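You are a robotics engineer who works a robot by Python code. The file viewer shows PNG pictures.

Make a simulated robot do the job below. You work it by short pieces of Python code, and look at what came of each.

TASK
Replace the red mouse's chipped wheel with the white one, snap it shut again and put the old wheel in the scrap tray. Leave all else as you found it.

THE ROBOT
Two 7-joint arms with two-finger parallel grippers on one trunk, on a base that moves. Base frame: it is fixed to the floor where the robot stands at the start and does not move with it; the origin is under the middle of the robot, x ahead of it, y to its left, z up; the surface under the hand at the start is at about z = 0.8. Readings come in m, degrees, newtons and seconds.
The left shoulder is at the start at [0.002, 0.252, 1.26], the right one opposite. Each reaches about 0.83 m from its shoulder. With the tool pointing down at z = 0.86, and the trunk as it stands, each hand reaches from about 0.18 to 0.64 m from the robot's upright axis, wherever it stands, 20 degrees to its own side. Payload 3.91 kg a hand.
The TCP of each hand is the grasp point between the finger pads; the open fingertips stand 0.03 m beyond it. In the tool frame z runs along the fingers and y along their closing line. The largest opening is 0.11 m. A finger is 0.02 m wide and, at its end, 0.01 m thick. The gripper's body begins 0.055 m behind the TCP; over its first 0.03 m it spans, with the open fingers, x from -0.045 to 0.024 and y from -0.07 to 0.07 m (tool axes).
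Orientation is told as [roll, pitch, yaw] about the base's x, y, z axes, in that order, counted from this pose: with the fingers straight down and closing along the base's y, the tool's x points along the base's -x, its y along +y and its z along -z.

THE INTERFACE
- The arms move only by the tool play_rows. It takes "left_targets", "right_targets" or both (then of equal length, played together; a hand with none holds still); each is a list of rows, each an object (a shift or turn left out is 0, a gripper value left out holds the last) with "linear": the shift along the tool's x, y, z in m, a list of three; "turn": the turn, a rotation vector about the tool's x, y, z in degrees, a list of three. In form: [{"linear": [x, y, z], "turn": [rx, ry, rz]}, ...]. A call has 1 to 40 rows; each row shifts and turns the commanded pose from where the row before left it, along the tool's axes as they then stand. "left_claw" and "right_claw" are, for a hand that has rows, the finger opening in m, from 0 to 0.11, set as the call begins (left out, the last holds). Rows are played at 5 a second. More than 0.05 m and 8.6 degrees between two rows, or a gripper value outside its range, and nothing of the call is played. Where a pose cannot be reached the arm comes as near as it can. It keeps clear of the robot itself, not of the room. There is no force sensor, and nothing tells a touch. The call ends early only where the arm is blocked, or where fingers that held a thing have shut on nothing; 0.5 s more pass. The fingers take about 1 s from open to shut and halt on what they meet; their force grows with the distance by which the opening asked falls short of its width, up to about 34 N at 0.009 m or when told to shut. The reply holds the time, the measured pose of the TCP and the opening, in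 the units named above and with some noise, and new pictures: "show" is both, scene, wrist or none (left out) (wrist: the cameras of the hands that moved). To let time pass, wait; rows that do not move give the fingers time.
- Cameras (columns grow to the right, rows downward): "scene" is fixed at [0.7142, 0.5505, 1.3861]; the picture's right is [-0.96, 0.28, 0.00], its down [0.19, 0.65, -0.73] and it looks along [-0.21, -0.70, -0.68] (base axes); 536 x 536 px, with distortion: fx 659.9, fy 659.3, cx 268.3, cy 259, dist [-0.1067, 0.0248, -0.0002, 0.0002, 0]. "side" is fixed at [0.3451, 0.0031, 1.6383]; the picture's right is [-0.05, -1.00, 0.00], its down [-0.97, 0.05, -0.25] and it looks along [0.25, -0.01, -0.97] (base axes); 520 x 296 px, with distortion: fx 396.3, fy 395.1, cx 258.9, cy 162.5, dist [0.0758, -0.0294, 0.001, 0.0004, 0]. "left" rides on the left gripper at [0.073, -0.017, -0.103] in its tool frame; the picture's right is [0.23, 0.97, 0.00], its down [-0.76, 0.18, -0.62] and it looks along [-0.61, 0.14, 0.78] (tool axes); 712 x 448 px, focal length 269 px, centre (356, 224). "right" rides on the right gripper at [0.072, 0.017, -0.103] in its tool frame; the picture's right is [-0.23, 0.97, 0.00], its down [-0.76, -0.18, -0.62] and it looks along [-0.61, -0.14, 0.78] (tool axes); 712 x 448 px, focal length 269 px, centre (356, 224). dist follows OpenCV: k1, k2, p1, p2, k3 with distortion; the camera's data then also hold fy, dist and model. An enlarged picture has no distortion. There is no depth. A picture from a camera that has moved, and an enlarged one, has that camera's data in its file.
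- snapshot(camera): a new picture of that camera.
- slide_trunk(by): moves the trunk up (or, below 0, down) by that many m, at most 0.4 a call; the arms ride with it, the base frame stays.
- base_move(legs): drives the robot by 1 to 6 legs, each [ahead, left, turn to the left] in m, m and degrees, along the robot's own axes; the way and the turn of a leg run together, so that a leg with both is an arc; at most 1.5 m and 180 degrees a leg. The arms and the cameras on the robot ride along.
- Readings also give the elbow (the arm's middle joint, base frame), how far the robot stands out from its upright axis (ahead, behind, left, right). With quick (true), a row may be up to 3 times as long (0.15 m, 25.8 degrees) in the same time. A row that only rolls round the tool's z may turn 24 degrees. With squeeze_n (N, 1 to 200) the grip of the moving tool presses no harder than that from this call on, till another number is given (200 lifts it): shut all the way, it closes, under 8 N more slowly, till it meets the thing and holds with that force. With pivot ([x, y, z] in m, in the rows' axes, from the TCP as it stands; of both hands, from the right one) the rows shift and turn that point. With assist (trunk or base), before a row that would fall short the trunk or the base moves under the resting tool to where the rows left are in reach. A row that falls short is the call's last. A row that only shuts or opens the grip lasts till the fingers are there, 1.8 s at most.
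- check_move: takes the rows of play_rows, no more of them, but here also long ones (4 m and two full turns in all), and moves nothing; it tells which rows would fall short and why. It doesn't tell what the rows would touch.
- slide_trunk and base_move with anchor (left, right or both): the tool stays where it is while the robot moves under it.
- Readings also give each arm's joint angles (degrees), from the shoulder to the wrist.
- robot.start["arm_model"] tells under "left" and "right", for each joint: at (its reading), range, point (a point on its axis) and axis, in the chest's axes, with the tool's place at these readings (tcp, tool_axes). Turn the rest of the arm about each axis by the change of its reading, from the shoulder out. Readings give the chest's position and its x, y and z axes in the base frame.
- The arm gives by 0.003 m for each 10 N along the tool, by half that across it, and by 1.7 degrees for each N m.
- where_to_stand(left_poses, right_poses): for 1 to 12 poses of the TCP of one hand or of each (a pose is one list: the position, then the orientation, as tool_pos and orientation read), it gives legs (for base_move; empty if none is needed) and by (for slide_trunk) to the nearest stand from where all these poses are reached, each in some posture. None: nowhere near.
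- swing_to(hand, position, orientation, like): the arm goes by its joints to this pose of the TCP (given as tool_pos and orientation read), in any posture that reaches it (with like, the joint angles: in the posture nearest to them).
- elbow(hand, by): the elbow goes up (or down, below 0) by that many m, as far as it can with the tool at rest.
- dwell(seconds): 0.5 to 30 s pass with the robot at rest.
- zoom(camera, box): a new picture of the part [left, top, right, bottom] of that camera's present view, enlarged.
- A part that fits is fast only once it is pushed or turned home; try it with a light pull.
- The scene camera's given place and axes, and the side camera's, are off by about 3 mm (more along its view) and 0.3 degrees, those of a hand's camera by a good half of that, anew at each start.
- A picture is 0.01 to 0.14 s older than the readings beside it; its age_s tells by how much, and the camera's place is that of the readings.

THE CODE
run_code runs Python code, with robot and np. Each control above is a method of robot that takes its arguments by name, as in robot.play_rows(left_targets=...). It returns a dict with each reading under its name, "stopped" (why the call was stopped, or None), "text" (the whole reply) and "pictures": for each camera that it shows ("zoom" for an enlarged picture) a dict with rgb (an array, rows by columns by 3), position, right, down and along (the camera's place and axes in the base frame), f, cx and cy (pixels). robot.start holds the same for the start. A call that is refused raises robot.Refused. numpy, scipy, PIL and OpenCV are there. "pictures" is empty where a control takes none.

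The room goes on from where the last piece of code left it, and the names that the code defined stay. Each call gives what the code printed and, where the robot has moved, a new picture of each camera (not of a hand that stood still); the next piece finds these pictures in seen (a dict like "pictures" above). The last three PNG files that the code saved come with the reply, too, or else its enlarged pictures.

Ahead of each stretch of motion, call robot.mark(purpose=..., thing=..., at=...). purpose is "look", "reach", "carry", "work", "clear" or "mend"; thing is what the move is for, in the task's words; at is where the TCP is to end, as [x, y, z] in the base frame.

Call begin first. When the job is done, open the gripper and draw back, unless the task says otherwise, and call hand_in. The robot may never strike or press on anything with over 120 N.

Request:
begin()

```text
The code runs in /workdir/runs/start0.
t: 0.0
left_tool_pos: [0.4796, 0.2226, 0.95]
left_orientation: [0.0, 0.0, 0.0]
left_gripper_width: 0.1101
left_joint angles: [81.3, 39.7, -88.1, 90.5, 77.9, -82.2, 51.6]
left_elbow: [0.2678, 0.4403, 1.1872]
right_tool_pos: [0.5259, -0.1435, 0.9257]
right_orientation: [0.1, 0.0, 0.0]
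right_gripper_width: 0.1098
right_joint angles: [46.2, -11.6, -3.0, 72.0, -7.6, -112.1, 6.9]
right_elbow: [0.2298, -0.1819, 1.028]
trunk travel left (down, up): [-0.514, 0.0]
robot x, y, heading: [0.0012, 0.0004, -0.2]
stands out: [0.57, 0.28, 0.51, 0.317]
chest position: [-0.0178, 0.0005, 1.2631]
chest axes: [[0.9929, 0.0, -0.1193], [0.0, 1.0, 0.0], [0.1193, 0.0, 0.9929]]
at 0 s; pictures: scene, right, left, side
```

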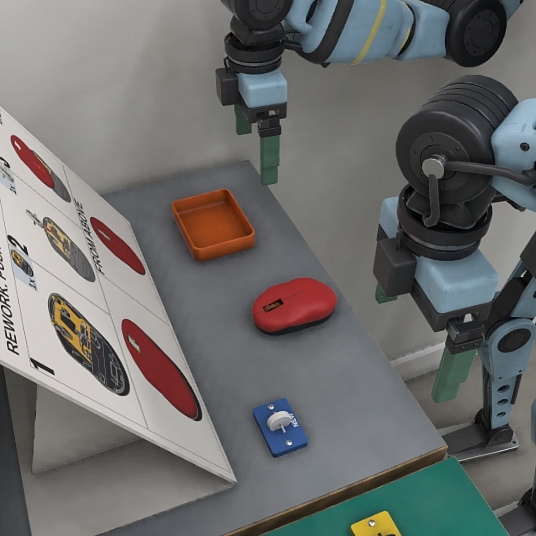

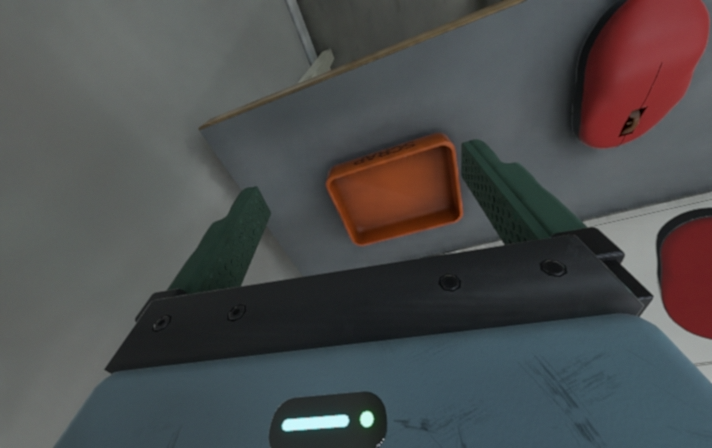

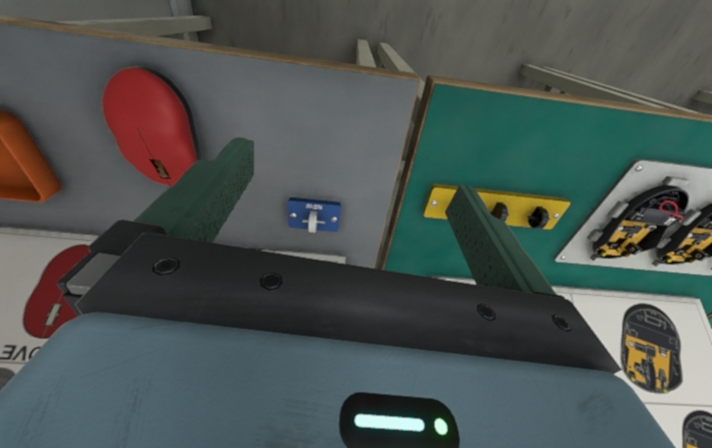

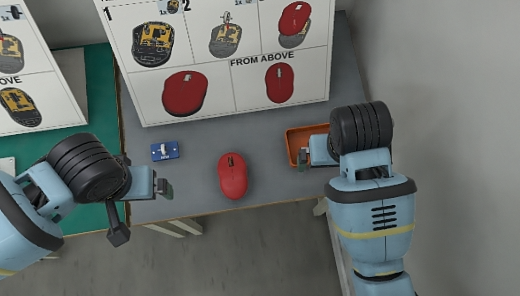

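```python
from PIL import Image
import json
def save(p,name):
    Image.fromarray(np.asarray(p['rgb']).astype(np.uint8)).save(name)
def zm(cam,box,name=None):
    r=robot.zoom(camera=cam,box=box)
    p=r['pictures']['zoom']
    if name: save(p,name)
    return p
print(robot.start.keys())
print(robot.start['arm_model'])
z1=zm('side',[90,0,340,130],'a.png')
print({k:v for k,v in z1.items() if k!='rgb'}, z1['rgb'].shape)
z2=zm('scene',[0,100,240,480],'b.png')
z3=zm('scene',[240,260,350,350],'c.png')
```

```text
dict_keys(['stopped', 'text', 't', 'left_tool_pos', 'left_orientation', 'left_gripper_width', 'left_joint angles', 'left_elbow', 'right_tool_pos', 'right_orientation', 'right_gripper_width', 'right_joint angles', 'right_elbow', 'trunk travel left (down, up)', 'robot x, y, heading', 'stands out', 'chest position', 'chest axes', 'pictures', 'arm_model'])
{'left': {'at': [81.35, 39.66, -88.09, 90.52, 77.93, -82.16, 51.55], 'range': [[-66.0, 170.0], [-23.0, 147.0], [-147.0, 147.0], [2.0, 144.0], [-164.0, 164.0], [-115.0, 115.0], [-172.0, 172.0]], 'point': [[0.02, 0.182, 0.0], [0.02, 0.252, 0.0], [0.096, 0.3157, -0.0116], [0.2923, 0.4413, -0.0404], [0.3772, 0.3841, -0.05], [0.5085, 0.2222, -0.063], [0.5151, 0.2222, -0.1176]], 'axis': [[0.0, -1.0, 0.0], [0.1504, 0.0, 0.9886], [-0.761, -0.6383, 0.1158], [-0.1293, -0.0257, -0.9913], [-0.6287, 0.7751, 0.0619], [-0.7769, -0.6227, -0.0935], [-0.1193, -0.0002, 0.9929]], 'slides': [False, False, False, False, False, False, False], 'tcp': [0.5312, 0.2222, -0.2516], 'tool_axes': [[-0.9929, -0.0011, -0.1193], [-0.0012, 1.0, 0.0], [0.1193, 0.0002, -0.9929]]}, 'right': {'at': [46.22, -11.6, -3.03, 71.99, -7.55, -112.09, 6.9], 'range': [[-66.0, 170.0], [-23.0, 147.0], [-147.0, 147.0], [2.0, 144.0], [-164.0, 164.0], [-115.0, 115.0], [-172.0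, 172.0]], 'point': [[0.02, -0.182, 0.0], [0.02, -0.252, 0.0], [0.0906, -0.2319, -0.0677], [0.2759, -0.1835, -0.2037], [0.3751, -0.1673, -0.1823], [0.5565, -0.144, -0.0814], [0.5631, -0.144, -0.136]], 'axis': [[0.0, -1.0, 0.0], [-0.6919, 0.0, -0.722], [0.7073, 0.2011, -0.6777], [0.1815, -0.9782, -0.1009], [0.8685, 0.1114, 0.483], [0.1193, -0.9928, 0.0143], [0.1193, 0.0, -0.9929]], 'slides': [False, False, False, False, False, False, False], 'tcp': [0.5792, -0.144, -0.2701], 'tool_axes': [[-0.9929, -0.0001, -0.1193], [-0.0001, 1.0, 0.0], [0.1193, 0.0, -0.9929]]}}
{'position': array([0.3451, 0.0031, 1.6383]), 'right': array([-0.0483, -0.9988,  0.    ]), 'down': array([-0.9676,  0.0467, -0.2482]), 'along': array([ 0.2479, -0.012 , -0.9687]), 'f': 832.3, 'cx': 350.3, 'cy': 339.6, 'age_s': 0.028} (295, 520, 3)
at 0 s; pictures: a.png, b.png, c.png
```

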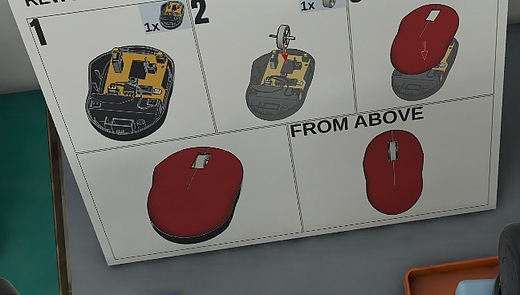

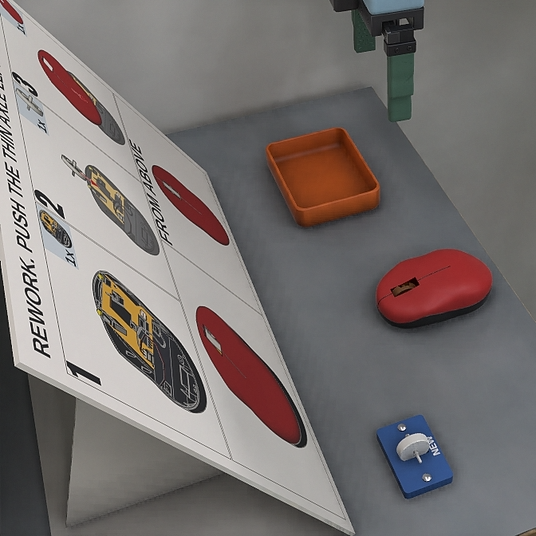

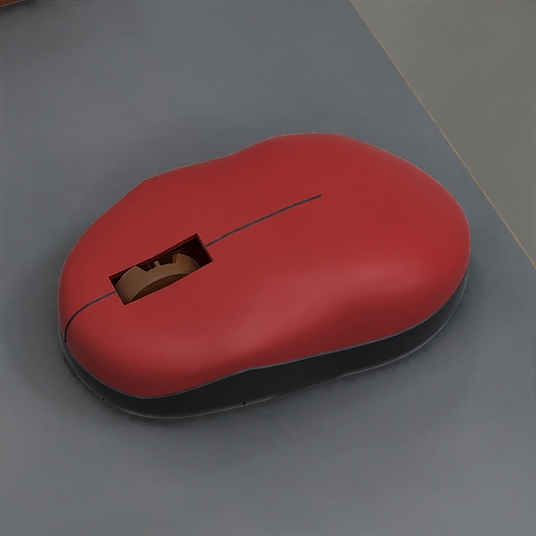

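```python
def big(p,name,rot=0,s=1.8):
    im=Image.fromarray(np.asarray(p['rgb']).astype(np.uint8))
    if rot: im=im.rotate(rot,expand=True)
    im=im.resize((int(im.width*s),int(im.height*s)),Image.LANCZOS)
    im.save(name)
z1=zm('scene',[0,100,130,380]); big(z1,'a.png',-90)
z2=zm('side',[195,0,265,65]); big(z2,'b.png')
z3=zm('side',[120,15,190,75]); big(z3,'c.png')
```

```text
at 0 s; pictures: a.png, b.png, c.png
```

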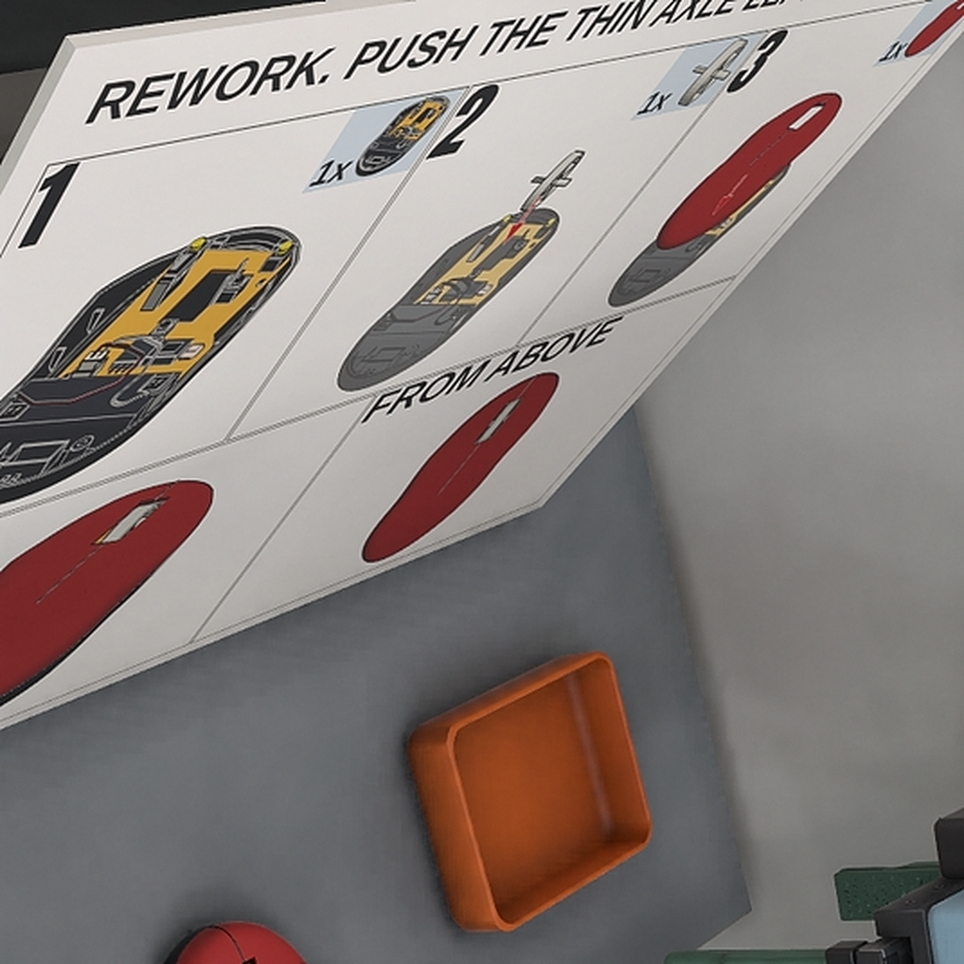

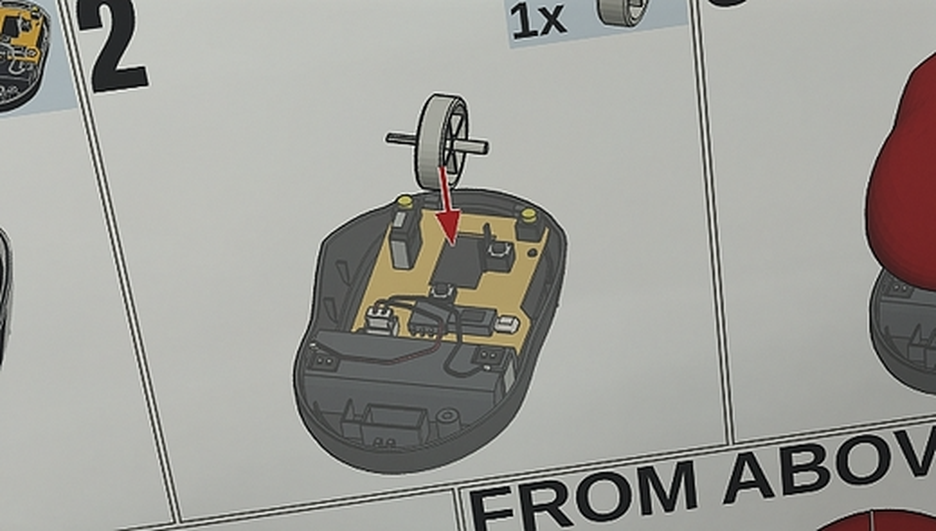

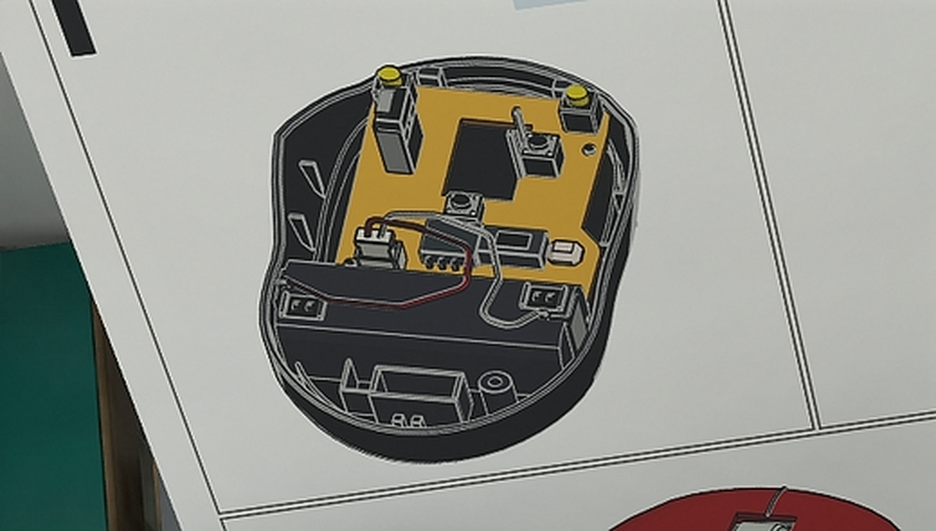

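```python
z1=zm('scene',[0,100,90,220]); big(z1,'a.png',-90)
z2=zm('scene',[240,385,330,475]); big(z2,'b.png')
z3=zm('side',[140,130,260,205]); big(z3,'c.png')
```

```text
at 0 s; pictures: a.png, b.png, c.png
```

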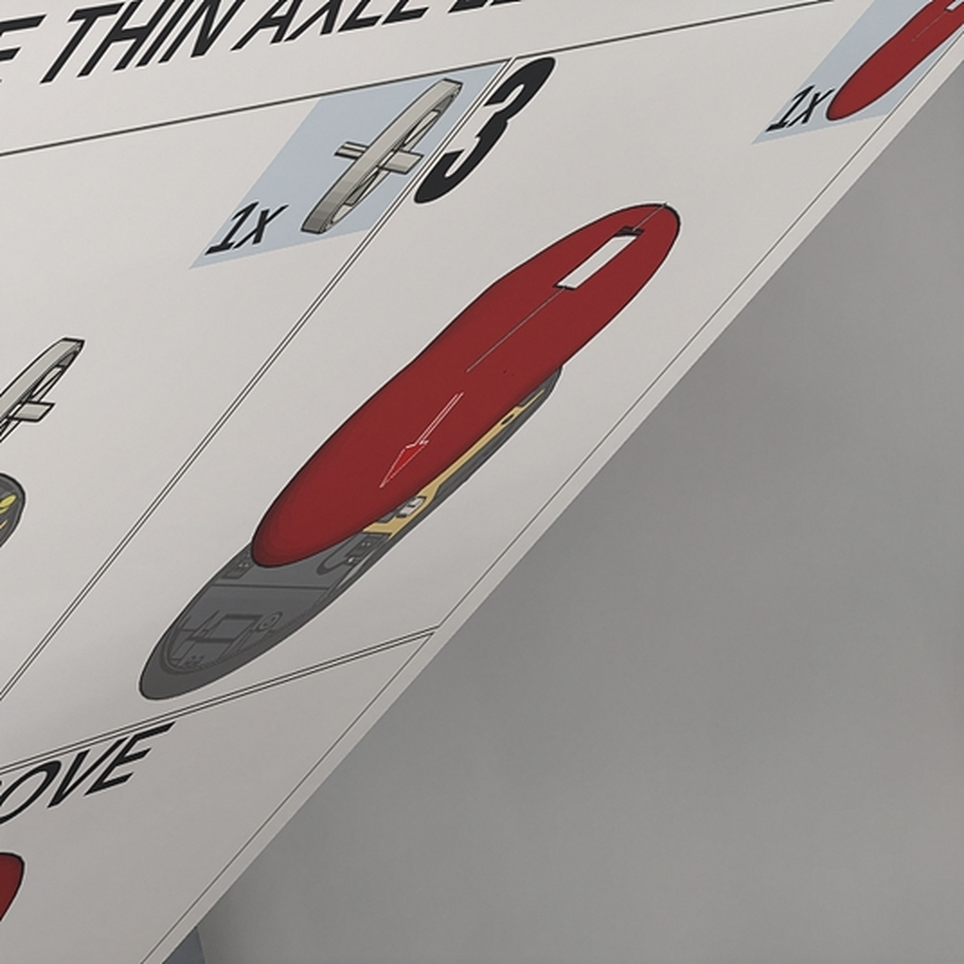

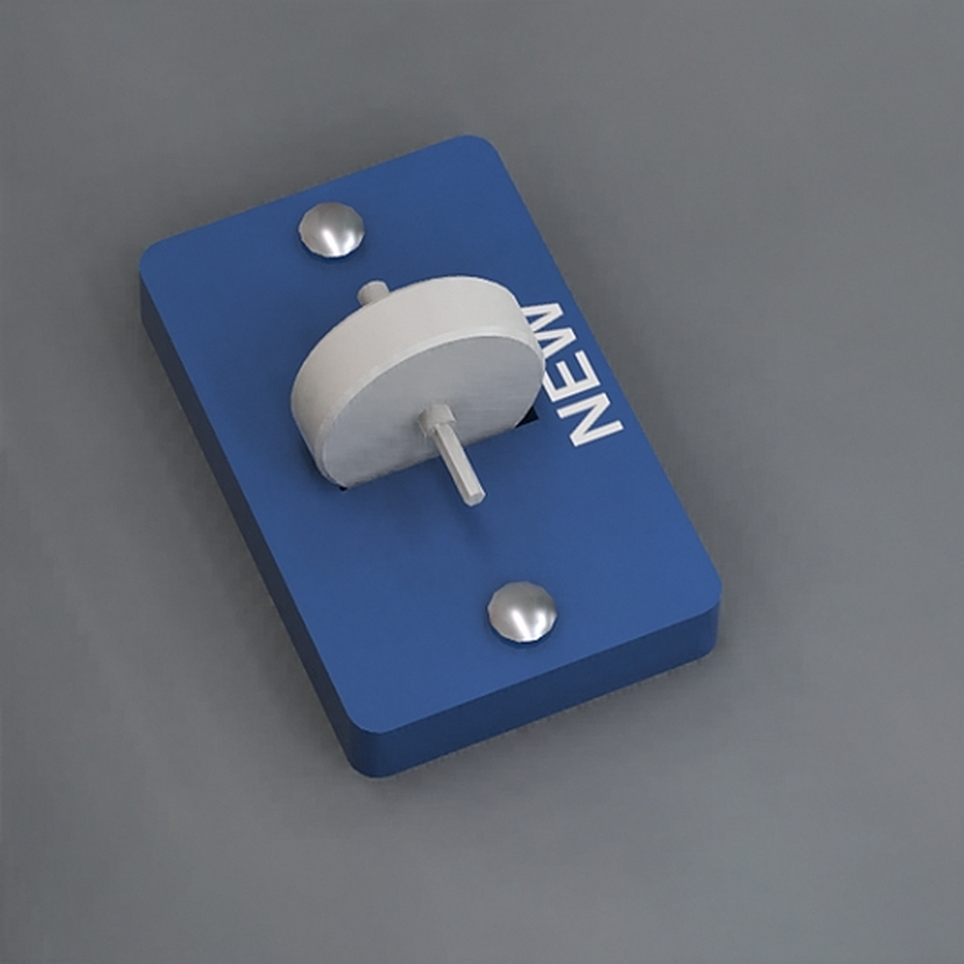

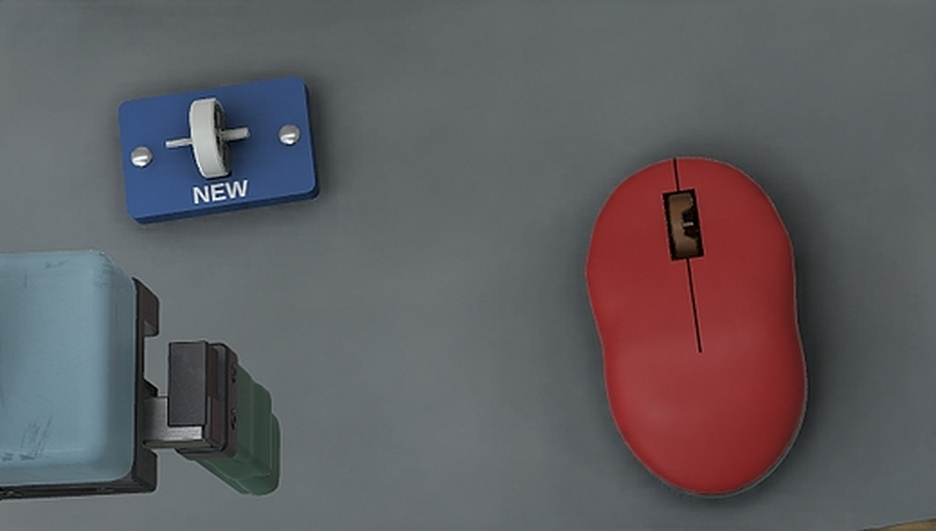

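```python
z1=zm('left',[70,55,230,195]); big(z1,'a.png',0,1.5)
z2=zm('right',[540,0,712,160]); big(z2,'b.png',0,1.5)
z3=zm('left',[560,150,712,280]); big(z3,'c.png',0,1.5)
```

```text
at 0 s; pictures: a.png, b.png, c.png
```

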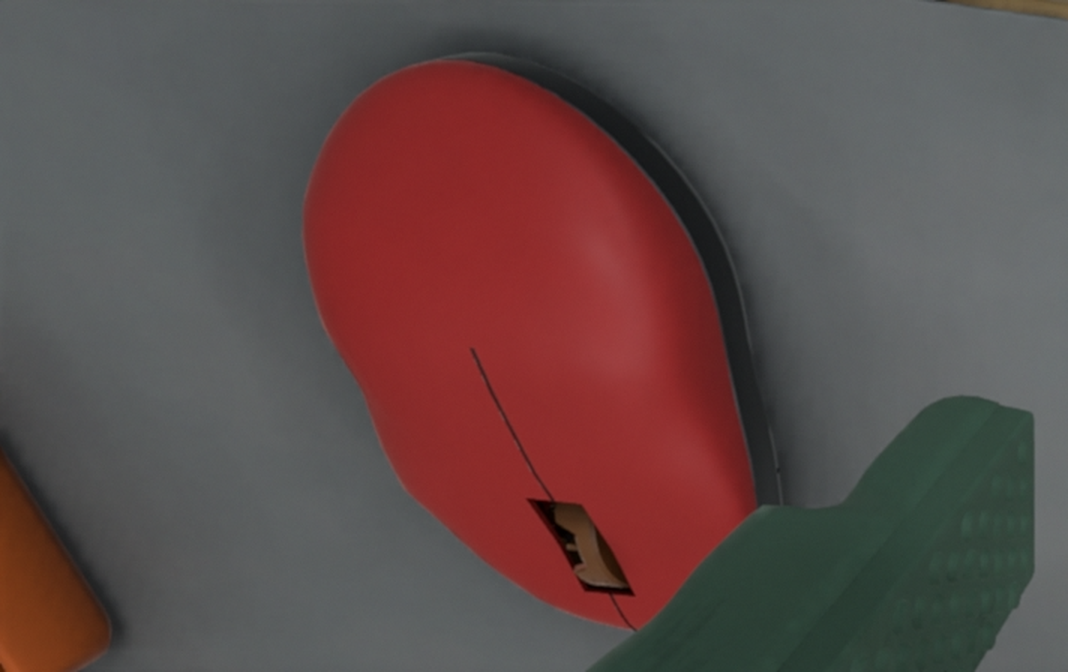

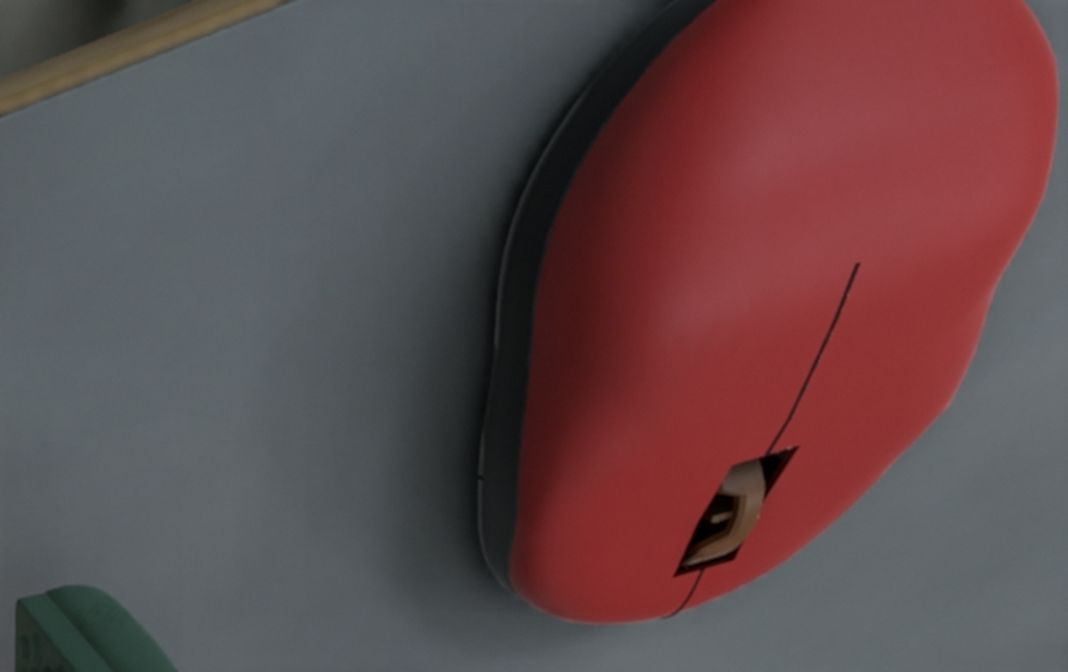

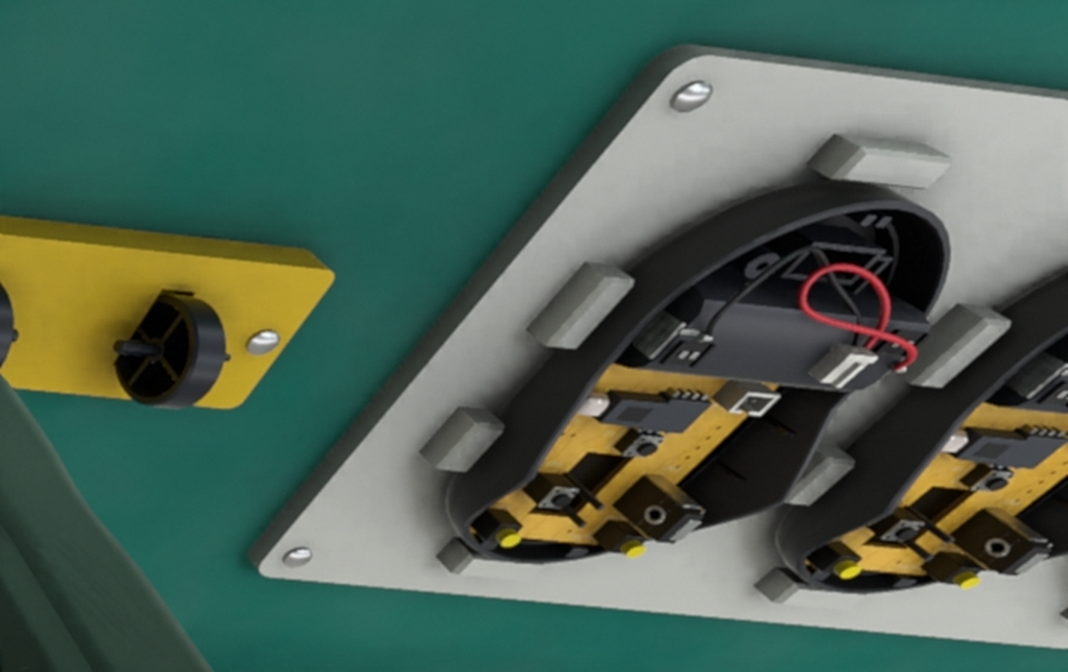

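```python
import cv2
from scipy.spatial.transform import Rotation as Rot
from PIL import ImageDraw
def ray(p,u,v):
    d=np.array(p['along'])+np.array(p['right'])*(u-p['cx'])/p['f']+np.array(p['down'])*(v-p['cy'])/p['f']
    return np.array(p['position'],float), d/np.linalg.norm(d)
def proj(p,X):
    X=np.asarray(X,float)-np.array(p['position'])
    z=X@np.array(p['along'])
    return np.stack([p['cx']+p['f']*(X@np.array(p['right']))/z, p['cy']+p['f']*(X@np.array(p['down']))/z],-1)
def onz(p,u,v,z):
    o,d=ray(p,u,v); return o+d*(z-o[2])/d[2]
def tri(obs):
    A=np.zeros((3,3));b=np.zeros(3);rs=[]
    for p,u,v in obs:
        o,d=ray(p,u,v);M=np.eye(3)-np.outer(d,d);A+=M;b+=M@o;rs.append((o,M))
    X=np.linalg.solve(A,b)
    return X,[round(float(np.linalg.norm(M@(X-o)))*1000,2) for o,M in rs]
def grid(p,name,s=2,step=50,pts=None,gamma=1.0,lines=None):
    a=np.asarray(p['rgb']).astype(np.float32)/255
    im=Image.fromarray((255*a**gamma).astype(np.uint8))
    im=im.resize((int(im.width*s),int(im.height*s)),Image.LANCZOS)
    d=ImageDraw.Draw(im)
    if pts is not None:
        for X in pts:
            u,v=(proj(p,X)+0.5)*s-0.5
            d.ellipse([u-2,v-2,u+2,v+2],outline=(0,255,0))
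    if lines is not None:
        for L in lines:
            q=(proj(p,np.array(L))+0.5)*s-0.5
            d.line([tuple(x) for x in q],fill=(0,255,255),width=1)
    im.save(name)
np.set_printoptions(precision=4,suppress=True)
M_sc=zm('scene',[245,258,343,356]); grid(M_sc,'a.png',gamma=0.7)
M_si=zm('side',[190,148,278,204]); grid(M_si,'b.png',gamma=0.7)
M_l=z1; M_r=z2; NB_l=z3
for p in (M_sc,M_si,M_l,M_r): print({k:v for k,v in p.items() if k!='rgb'}, p['rgb'].shape)
```

```text
{'position': array([0.7142, 0.5505, 1.3861]), 'right': array([-0.959 ,  0.2835,  0.    ]), 'down': array([ 0.1928,  0.6521, -0.7332]), 'along': array([-0.2078, -0.7031, -0.68  ]), 'f': 3590.3, 'cx': 127.4, 'cy': 5.6, 'age_s': 0.029} (536, 536, 3)
{'position': array([0.3451, 0.0031, 1.6383]), 'right': array([-0.0483, -0.9988,  0.    ]), 'down': array([-0.9676,  0.0467, -0.2482]), 'along': array([ 0.2479, -0.012 , -0.9687]), 'f': 2087.0, 'cx': 390.6, 'cy': 76.3, 'age_s': 0.028} (295, 520, 3)
{'position': array([0.4062, 0.2052, 1.0523]), 'right': array([-0.2272,  0.9739,  0.0004]), 'down': array([0.7619, 0.1776, 0.6229]), 'along': array([ 0.6065,  0.1418, -0.7823]), 'f': 861.2, 'cx': 1015.2, 'cy': 540.8, 'age_s': 0.029} (448, 712, 3)
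{'position': array([ 0.4535, -0.1276,  1.0291]), 'right': array([ 0.227 ,  0.9739, -0.0008]), 'down': array([ 0.7626, -0.1772,  0.6222]), 'along': array([ 0.6058, -0.142 , -0.7829]), 'f': 753.6, 'cx': -284.8, 'cy': 627.2, 'age_s': 0.027} (448, 712, 3)
at 0 s; pictures: a.png, b.png
```

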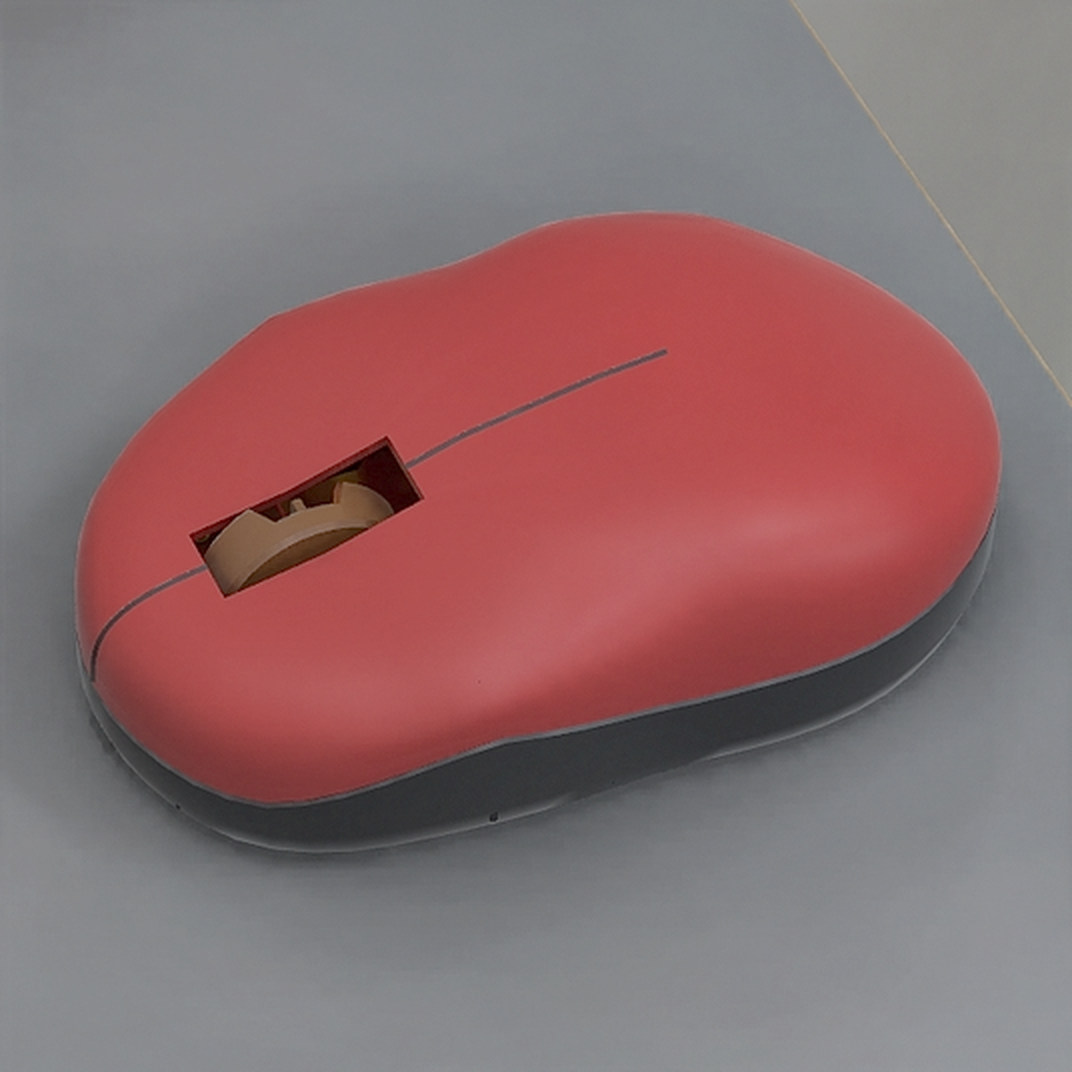

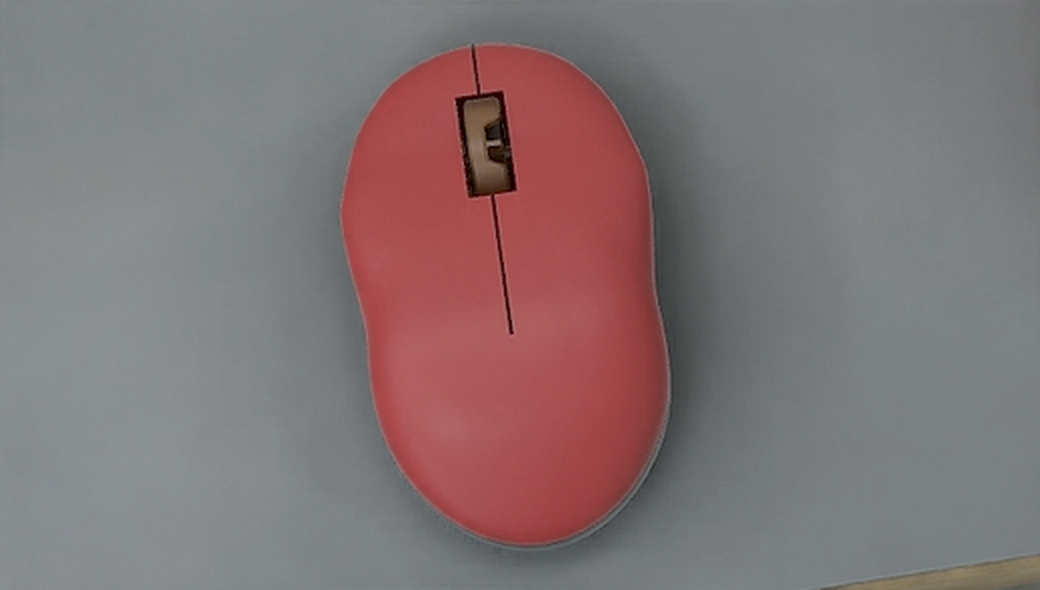

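```python
def U(u,v,s): return ((u+0.5)/s-0.5,(v+0.5)/s-0.5)
F={
'groove_end':[(M_sc,*U(666,352,2)),(M_si,*U(512,334,2)),(M_l,*U(472,348,1.5)),(M_r,*U(858,263,1.5))],
'slot_RL':[(M_sc,*U(424,497,2)),(M_si,*U(469,198,2)),(M_l,*U(581,504,1.5)),(M_r,*U(798,446,1.5))],
'slot_RR':[(M_sc,*U(388,436,2)),(M_si,*U(517,191,2)),(M_l,*U(527,498,1.5)),(M_r,*U(732,465,1.5))],
'slot_FL':[(M_sc,*U(225,599,2)),(M_si,*U(455,97,2)),(M_l,*U(635,596,1.5)),(M_r,*U(734,560,1.5))],
'slot_FR':[(M_sc,*U(190,534,2)),(M_si,*U(503,91,2)),(M_l,*U(585,591,1.5)),(M_r,*U(674,576,1.5))],
}
for k,o in F.items():
    print(k,tri(o), tri(o[2:]), tri(o[:2]))
W_sc=zm('scene',[237,383,327,473]); grid(W_sc,'a.png',gamma=0.8)
W_si=zm('side',[122,126,209,176]); grid(W_si,'b.png',gamma=0.8)
W_l=zm('left',[254,177,373,252]); grid(W_l,'c.png',s=1.5,gamma=0.8)
```

```text
groove_end (array([0.5187, 0.0488, 0.8367]), [2.16, 2.65, 2.75, 2.38]) (array([0.5197, 0.0509, 0.8355]), [1.69, 1.69]) (array([0.5178, 0.0469, 0.8363]), [1.7, 1.7])
slot_RL (array([0.5481, 0.0567, 0.831 ]), [2.21, 2.75, 2.79, 2.27]) (array([0.5495, 0.0587, 0.8296]), [1.64, 1.64]) (array([0.5473, 0.0549, 0.8305]), [1.83, 1.83])
slot_RR (array([0.5491, 0.0472, 0.831 ]), [2.28, 2.78, 2.83, 2.22]) (array([0.5504, 0.0492, 0.8296]), [1.6, 1.6]) (array([0.5482, 0.0453, 0.8305]), [1.85, 1.85])
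slot_FL (array([0.5707, 0.0593, 0.8251]), [2.19, 2.68, 2.6, 2.08]) (array([0.5719, 0.0611, 0.8239]), [1.56, 1.56]) (array([0.57  , 0.0575, 0.8243]), [1.87, 1.87])
slot_FR (array([0.5716, 0.0497, 0.8252]), [2.43, 2.84, 2.76, 1.98]) (array([0.5729, 0.0517, 0.8238]), [1.46, 1.46]) (array([0.5709, 0.0477, 0.8245]), [2.01, 2.01])
at 0 s; pictures: a.png, b.png, c.png
```

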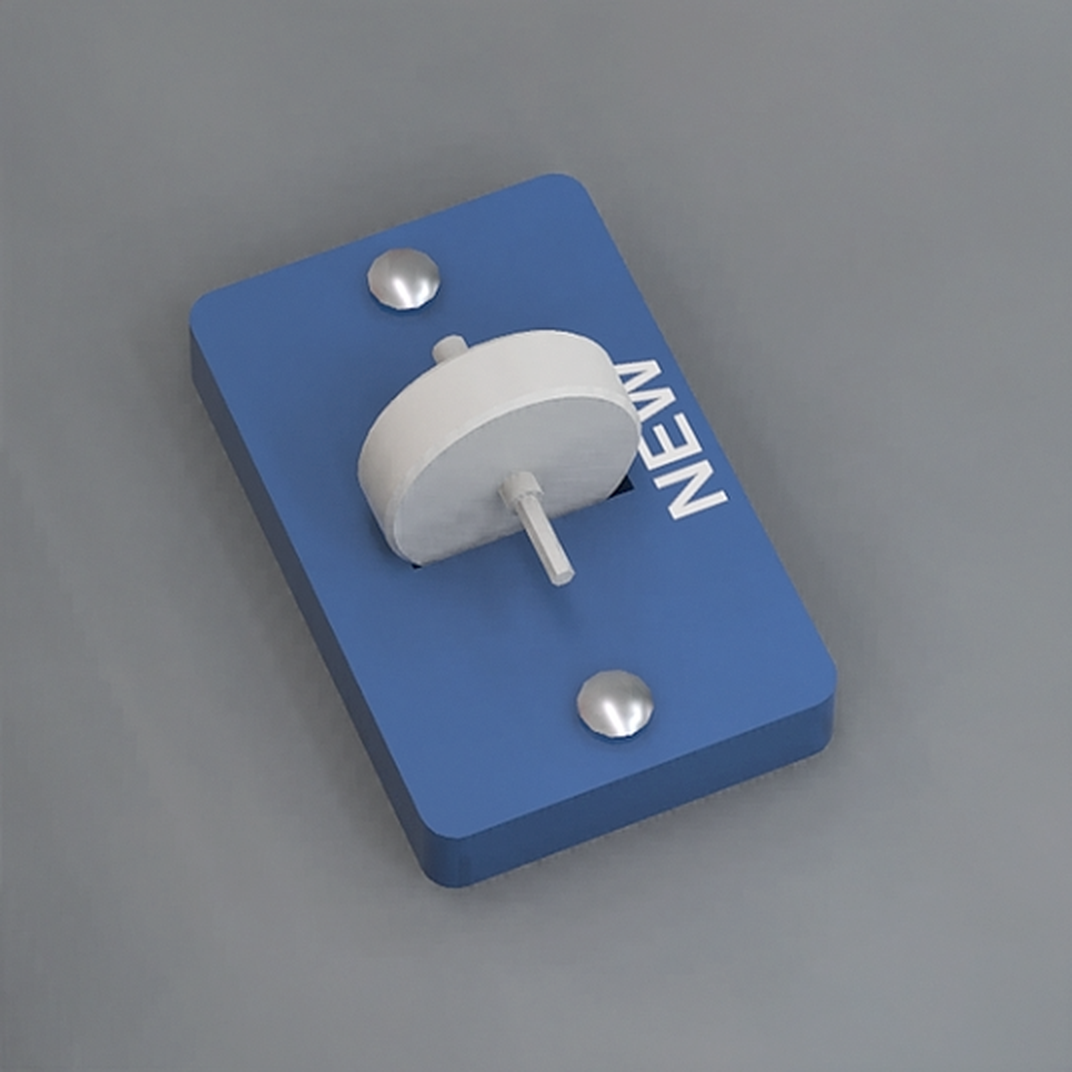

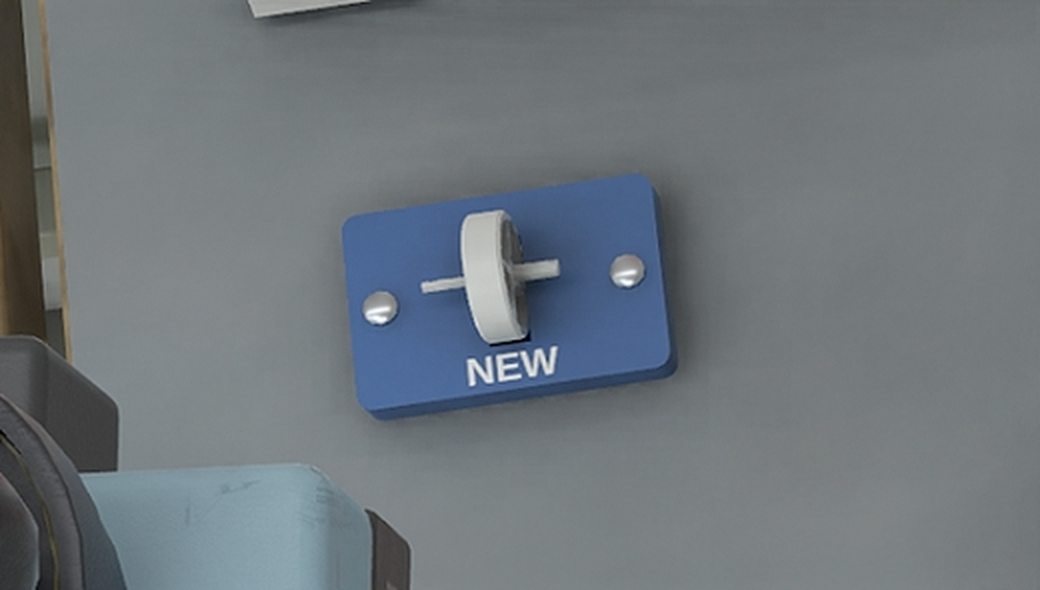

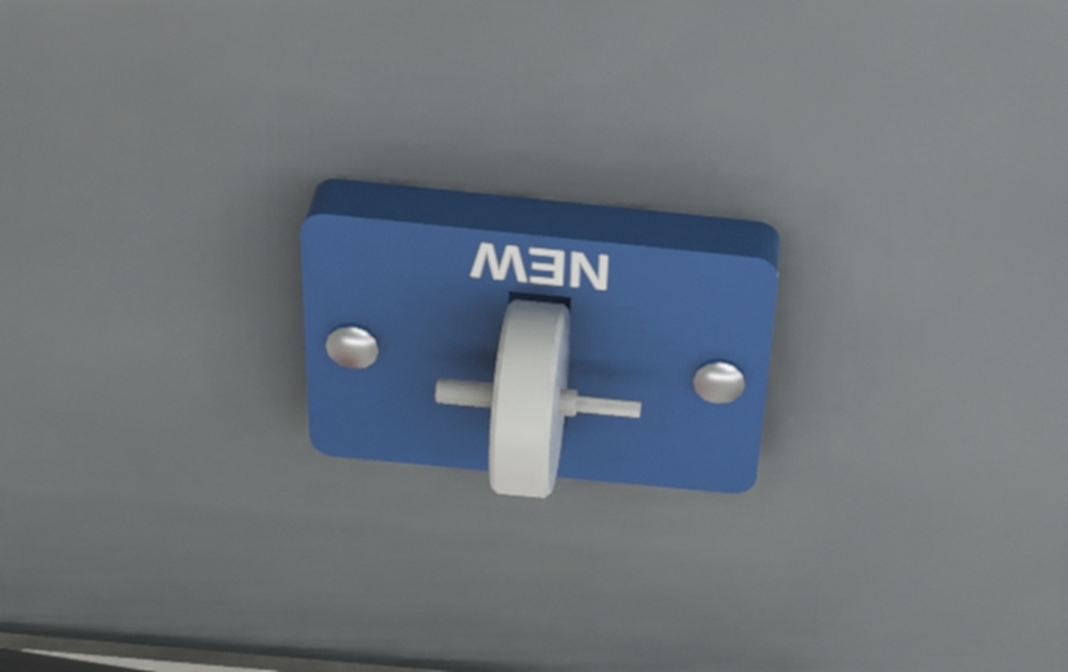

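```python
FR_sc=zm('scene',[205,90,305,190]); grid(FR_sc,'a.png',gamma=0.7)
FL_sc=zm('scene',[360,270,500,410]); grid(FL_sc,'b.png',gamma=0.7)
G_sc=zm('scene',[330,60,536,410]); grid(G_sc,'c.png',gamma=0.7)
```

```text
at 0 s; pictures: a.png, b.png, c.png
```

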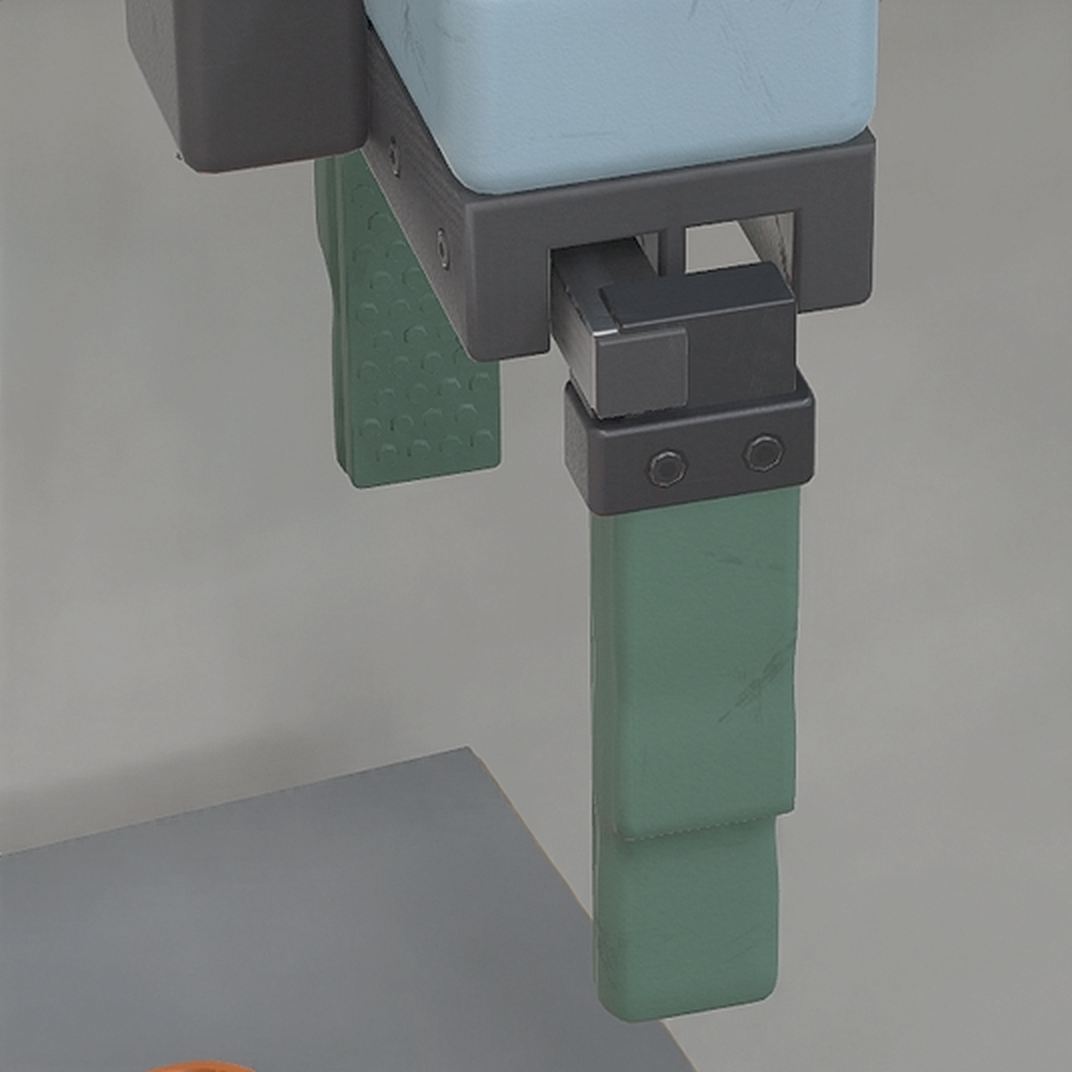

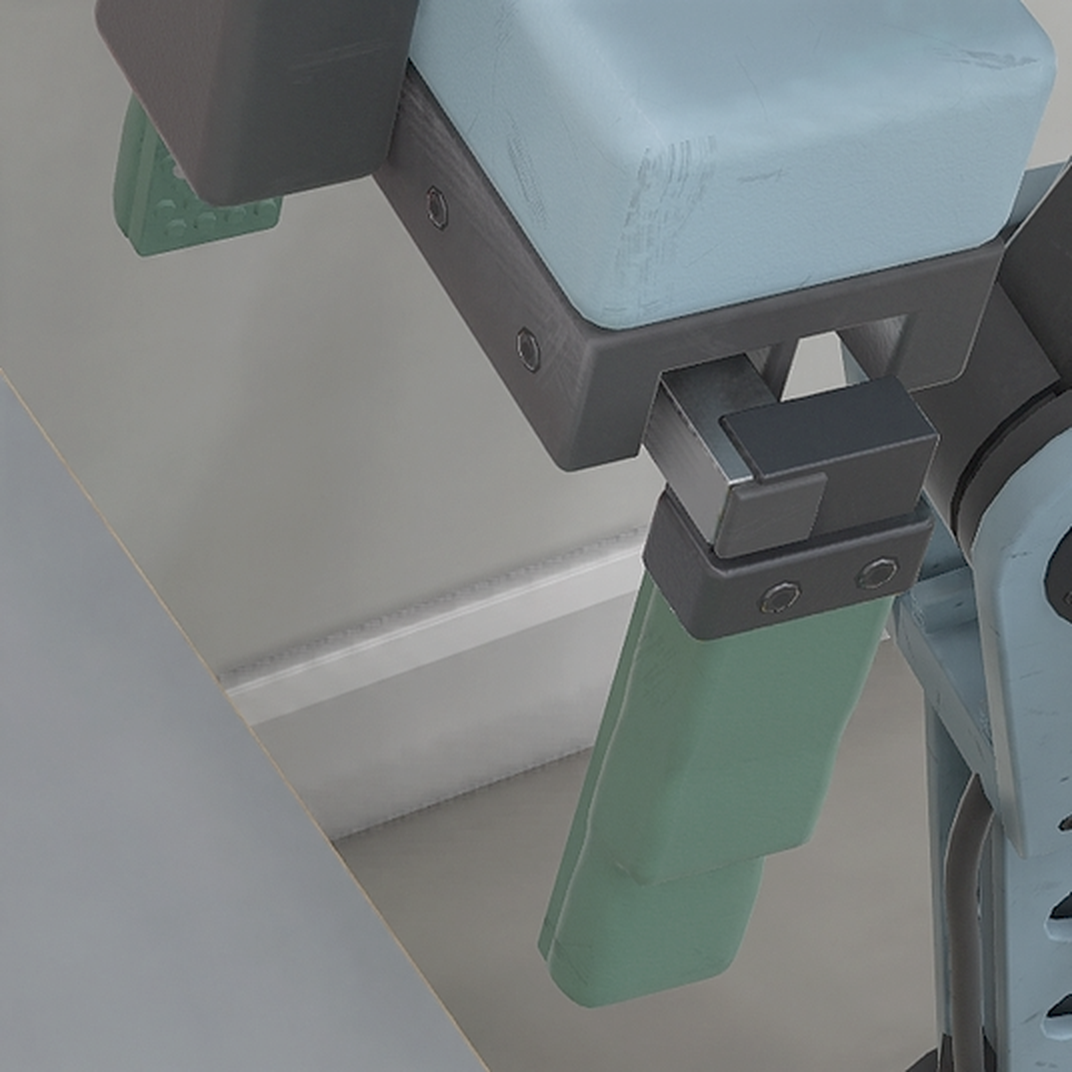

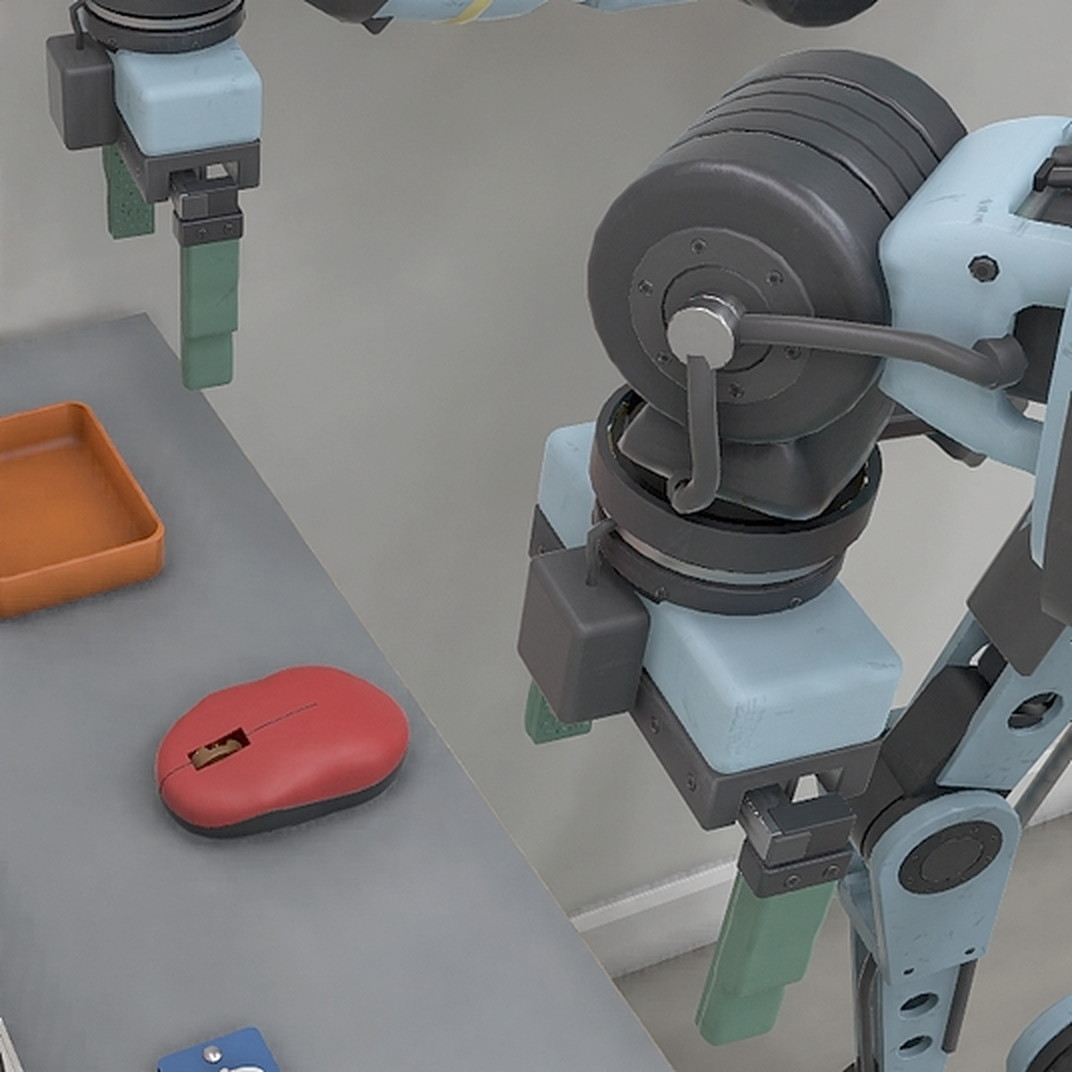

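```python
R0=np.diag([-1.,1,-1])
def Rof(o): return Rot.from_euler('xyz',o,degrees=True).as_matrix()@R0
def Oof(R): return Rot.from_matrix(R@R0.T).as_euler('xyz',degrees=True)
def pose(r,h): return np.array(r[h+'_tool_pos']),Rof(r[h+'_orientation'])
def fingerlines(P,R,w):
    L=[]
    for s in (-1,1):
        L.append([P+R@np.array(v) for v in [(-.01,s*w/2,-.03),(-.01,s*w/2,.03),(.01,s*w/2,.03),(.01,s*w/2,-.03)]])
    return L
def mosaic(names,out,cols=2):
    ims=[Image.open(n) for n in names]
    w=max(i.width for i in ims);h=max(i.height for i in ims)
    rows=(len(ims)+cols-1)//cols
    M=Image.new('RGB',(w*cols,h*rows))
    for k,i in enumerate(ims): M.paste(i,((k%cols)*w,(k//cols)*h))
    M.save(out)
st=robot.start
FZ={}
for h,boxes in (('left',[[180,120,299,195],[410,165,529,240]]),('right',[[190,165,309,240],[420,120,539,195]])):
    for i,b in enumerate(boxes):
        FZ[h,i]=zm(h,b); grid(FZ[h,i],f'/tmp/{h}{i}.png',s=1,gamma=0.6,lines=fingerlines(*pose(st,h),0.11))
mosaic(['/tmp/left0.png','/tmp/left1.png','/tmp/right0.png','/tmp/right1.png'],'a.png')
grid(FR_sc,'/tmp/1.png',s=1,gamma=0.7,lines=fingerlines(*pose(st,'right'),0.11))
grid(FL_sc,'/tmp/2.png',s=1,gamma=0.7,lines=fingerlines(*pose(st,'left'),0.11))
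FR_si=zm('side',[270,120,357,180]);FL_si=zm('side',[120,160,207,210])
grid(FR_si,'/tmp/3.png',s=1,gamma=0.7,lines=fingerlines(*pose(st,'right'),0.11))
grid(FL_si,'/tmp/4.png',s=1,gamma=0.7,lines=fingerlines(*pose(st,'left'),0.11))
mosaic([f'/tmp/{i}.png' for i in (1,2,3,4)],'b.png')
r=robot.snapshot(camera='left'); print(r.keys()); print(r['text'])
for k,p in FZ.items(): print(k,p['position'],p['along'],p['right'])
```

```text
dict_keys(['stopped', 'text', 'taken', 'pictures'])
taken
('left', 0) [0.4062 0.2052 1.0523] [ 0.6065  0.1418 -0.7823] [-0.2272  0.9739  0.0004]
('left', 1) [0.4062 0.2052 1.0523] [ 0.6065  0.1418 -0.7823] [-0.2272  0.9739  0.0004]
('right', 0) [ 0.4535 -0.1276  1.0291] [ 0.6058 -0.142  -0.7829] [ 0.227   0.9739 -0.0008]
('right', 1) [ 0.4535 -0.1276  1.0291] [ 0.6058 -0.142  -0.7829] [ 0.227   0.9739 -0.0008]
at 0 s; pictures: 3.png, 4.png, b.png
```

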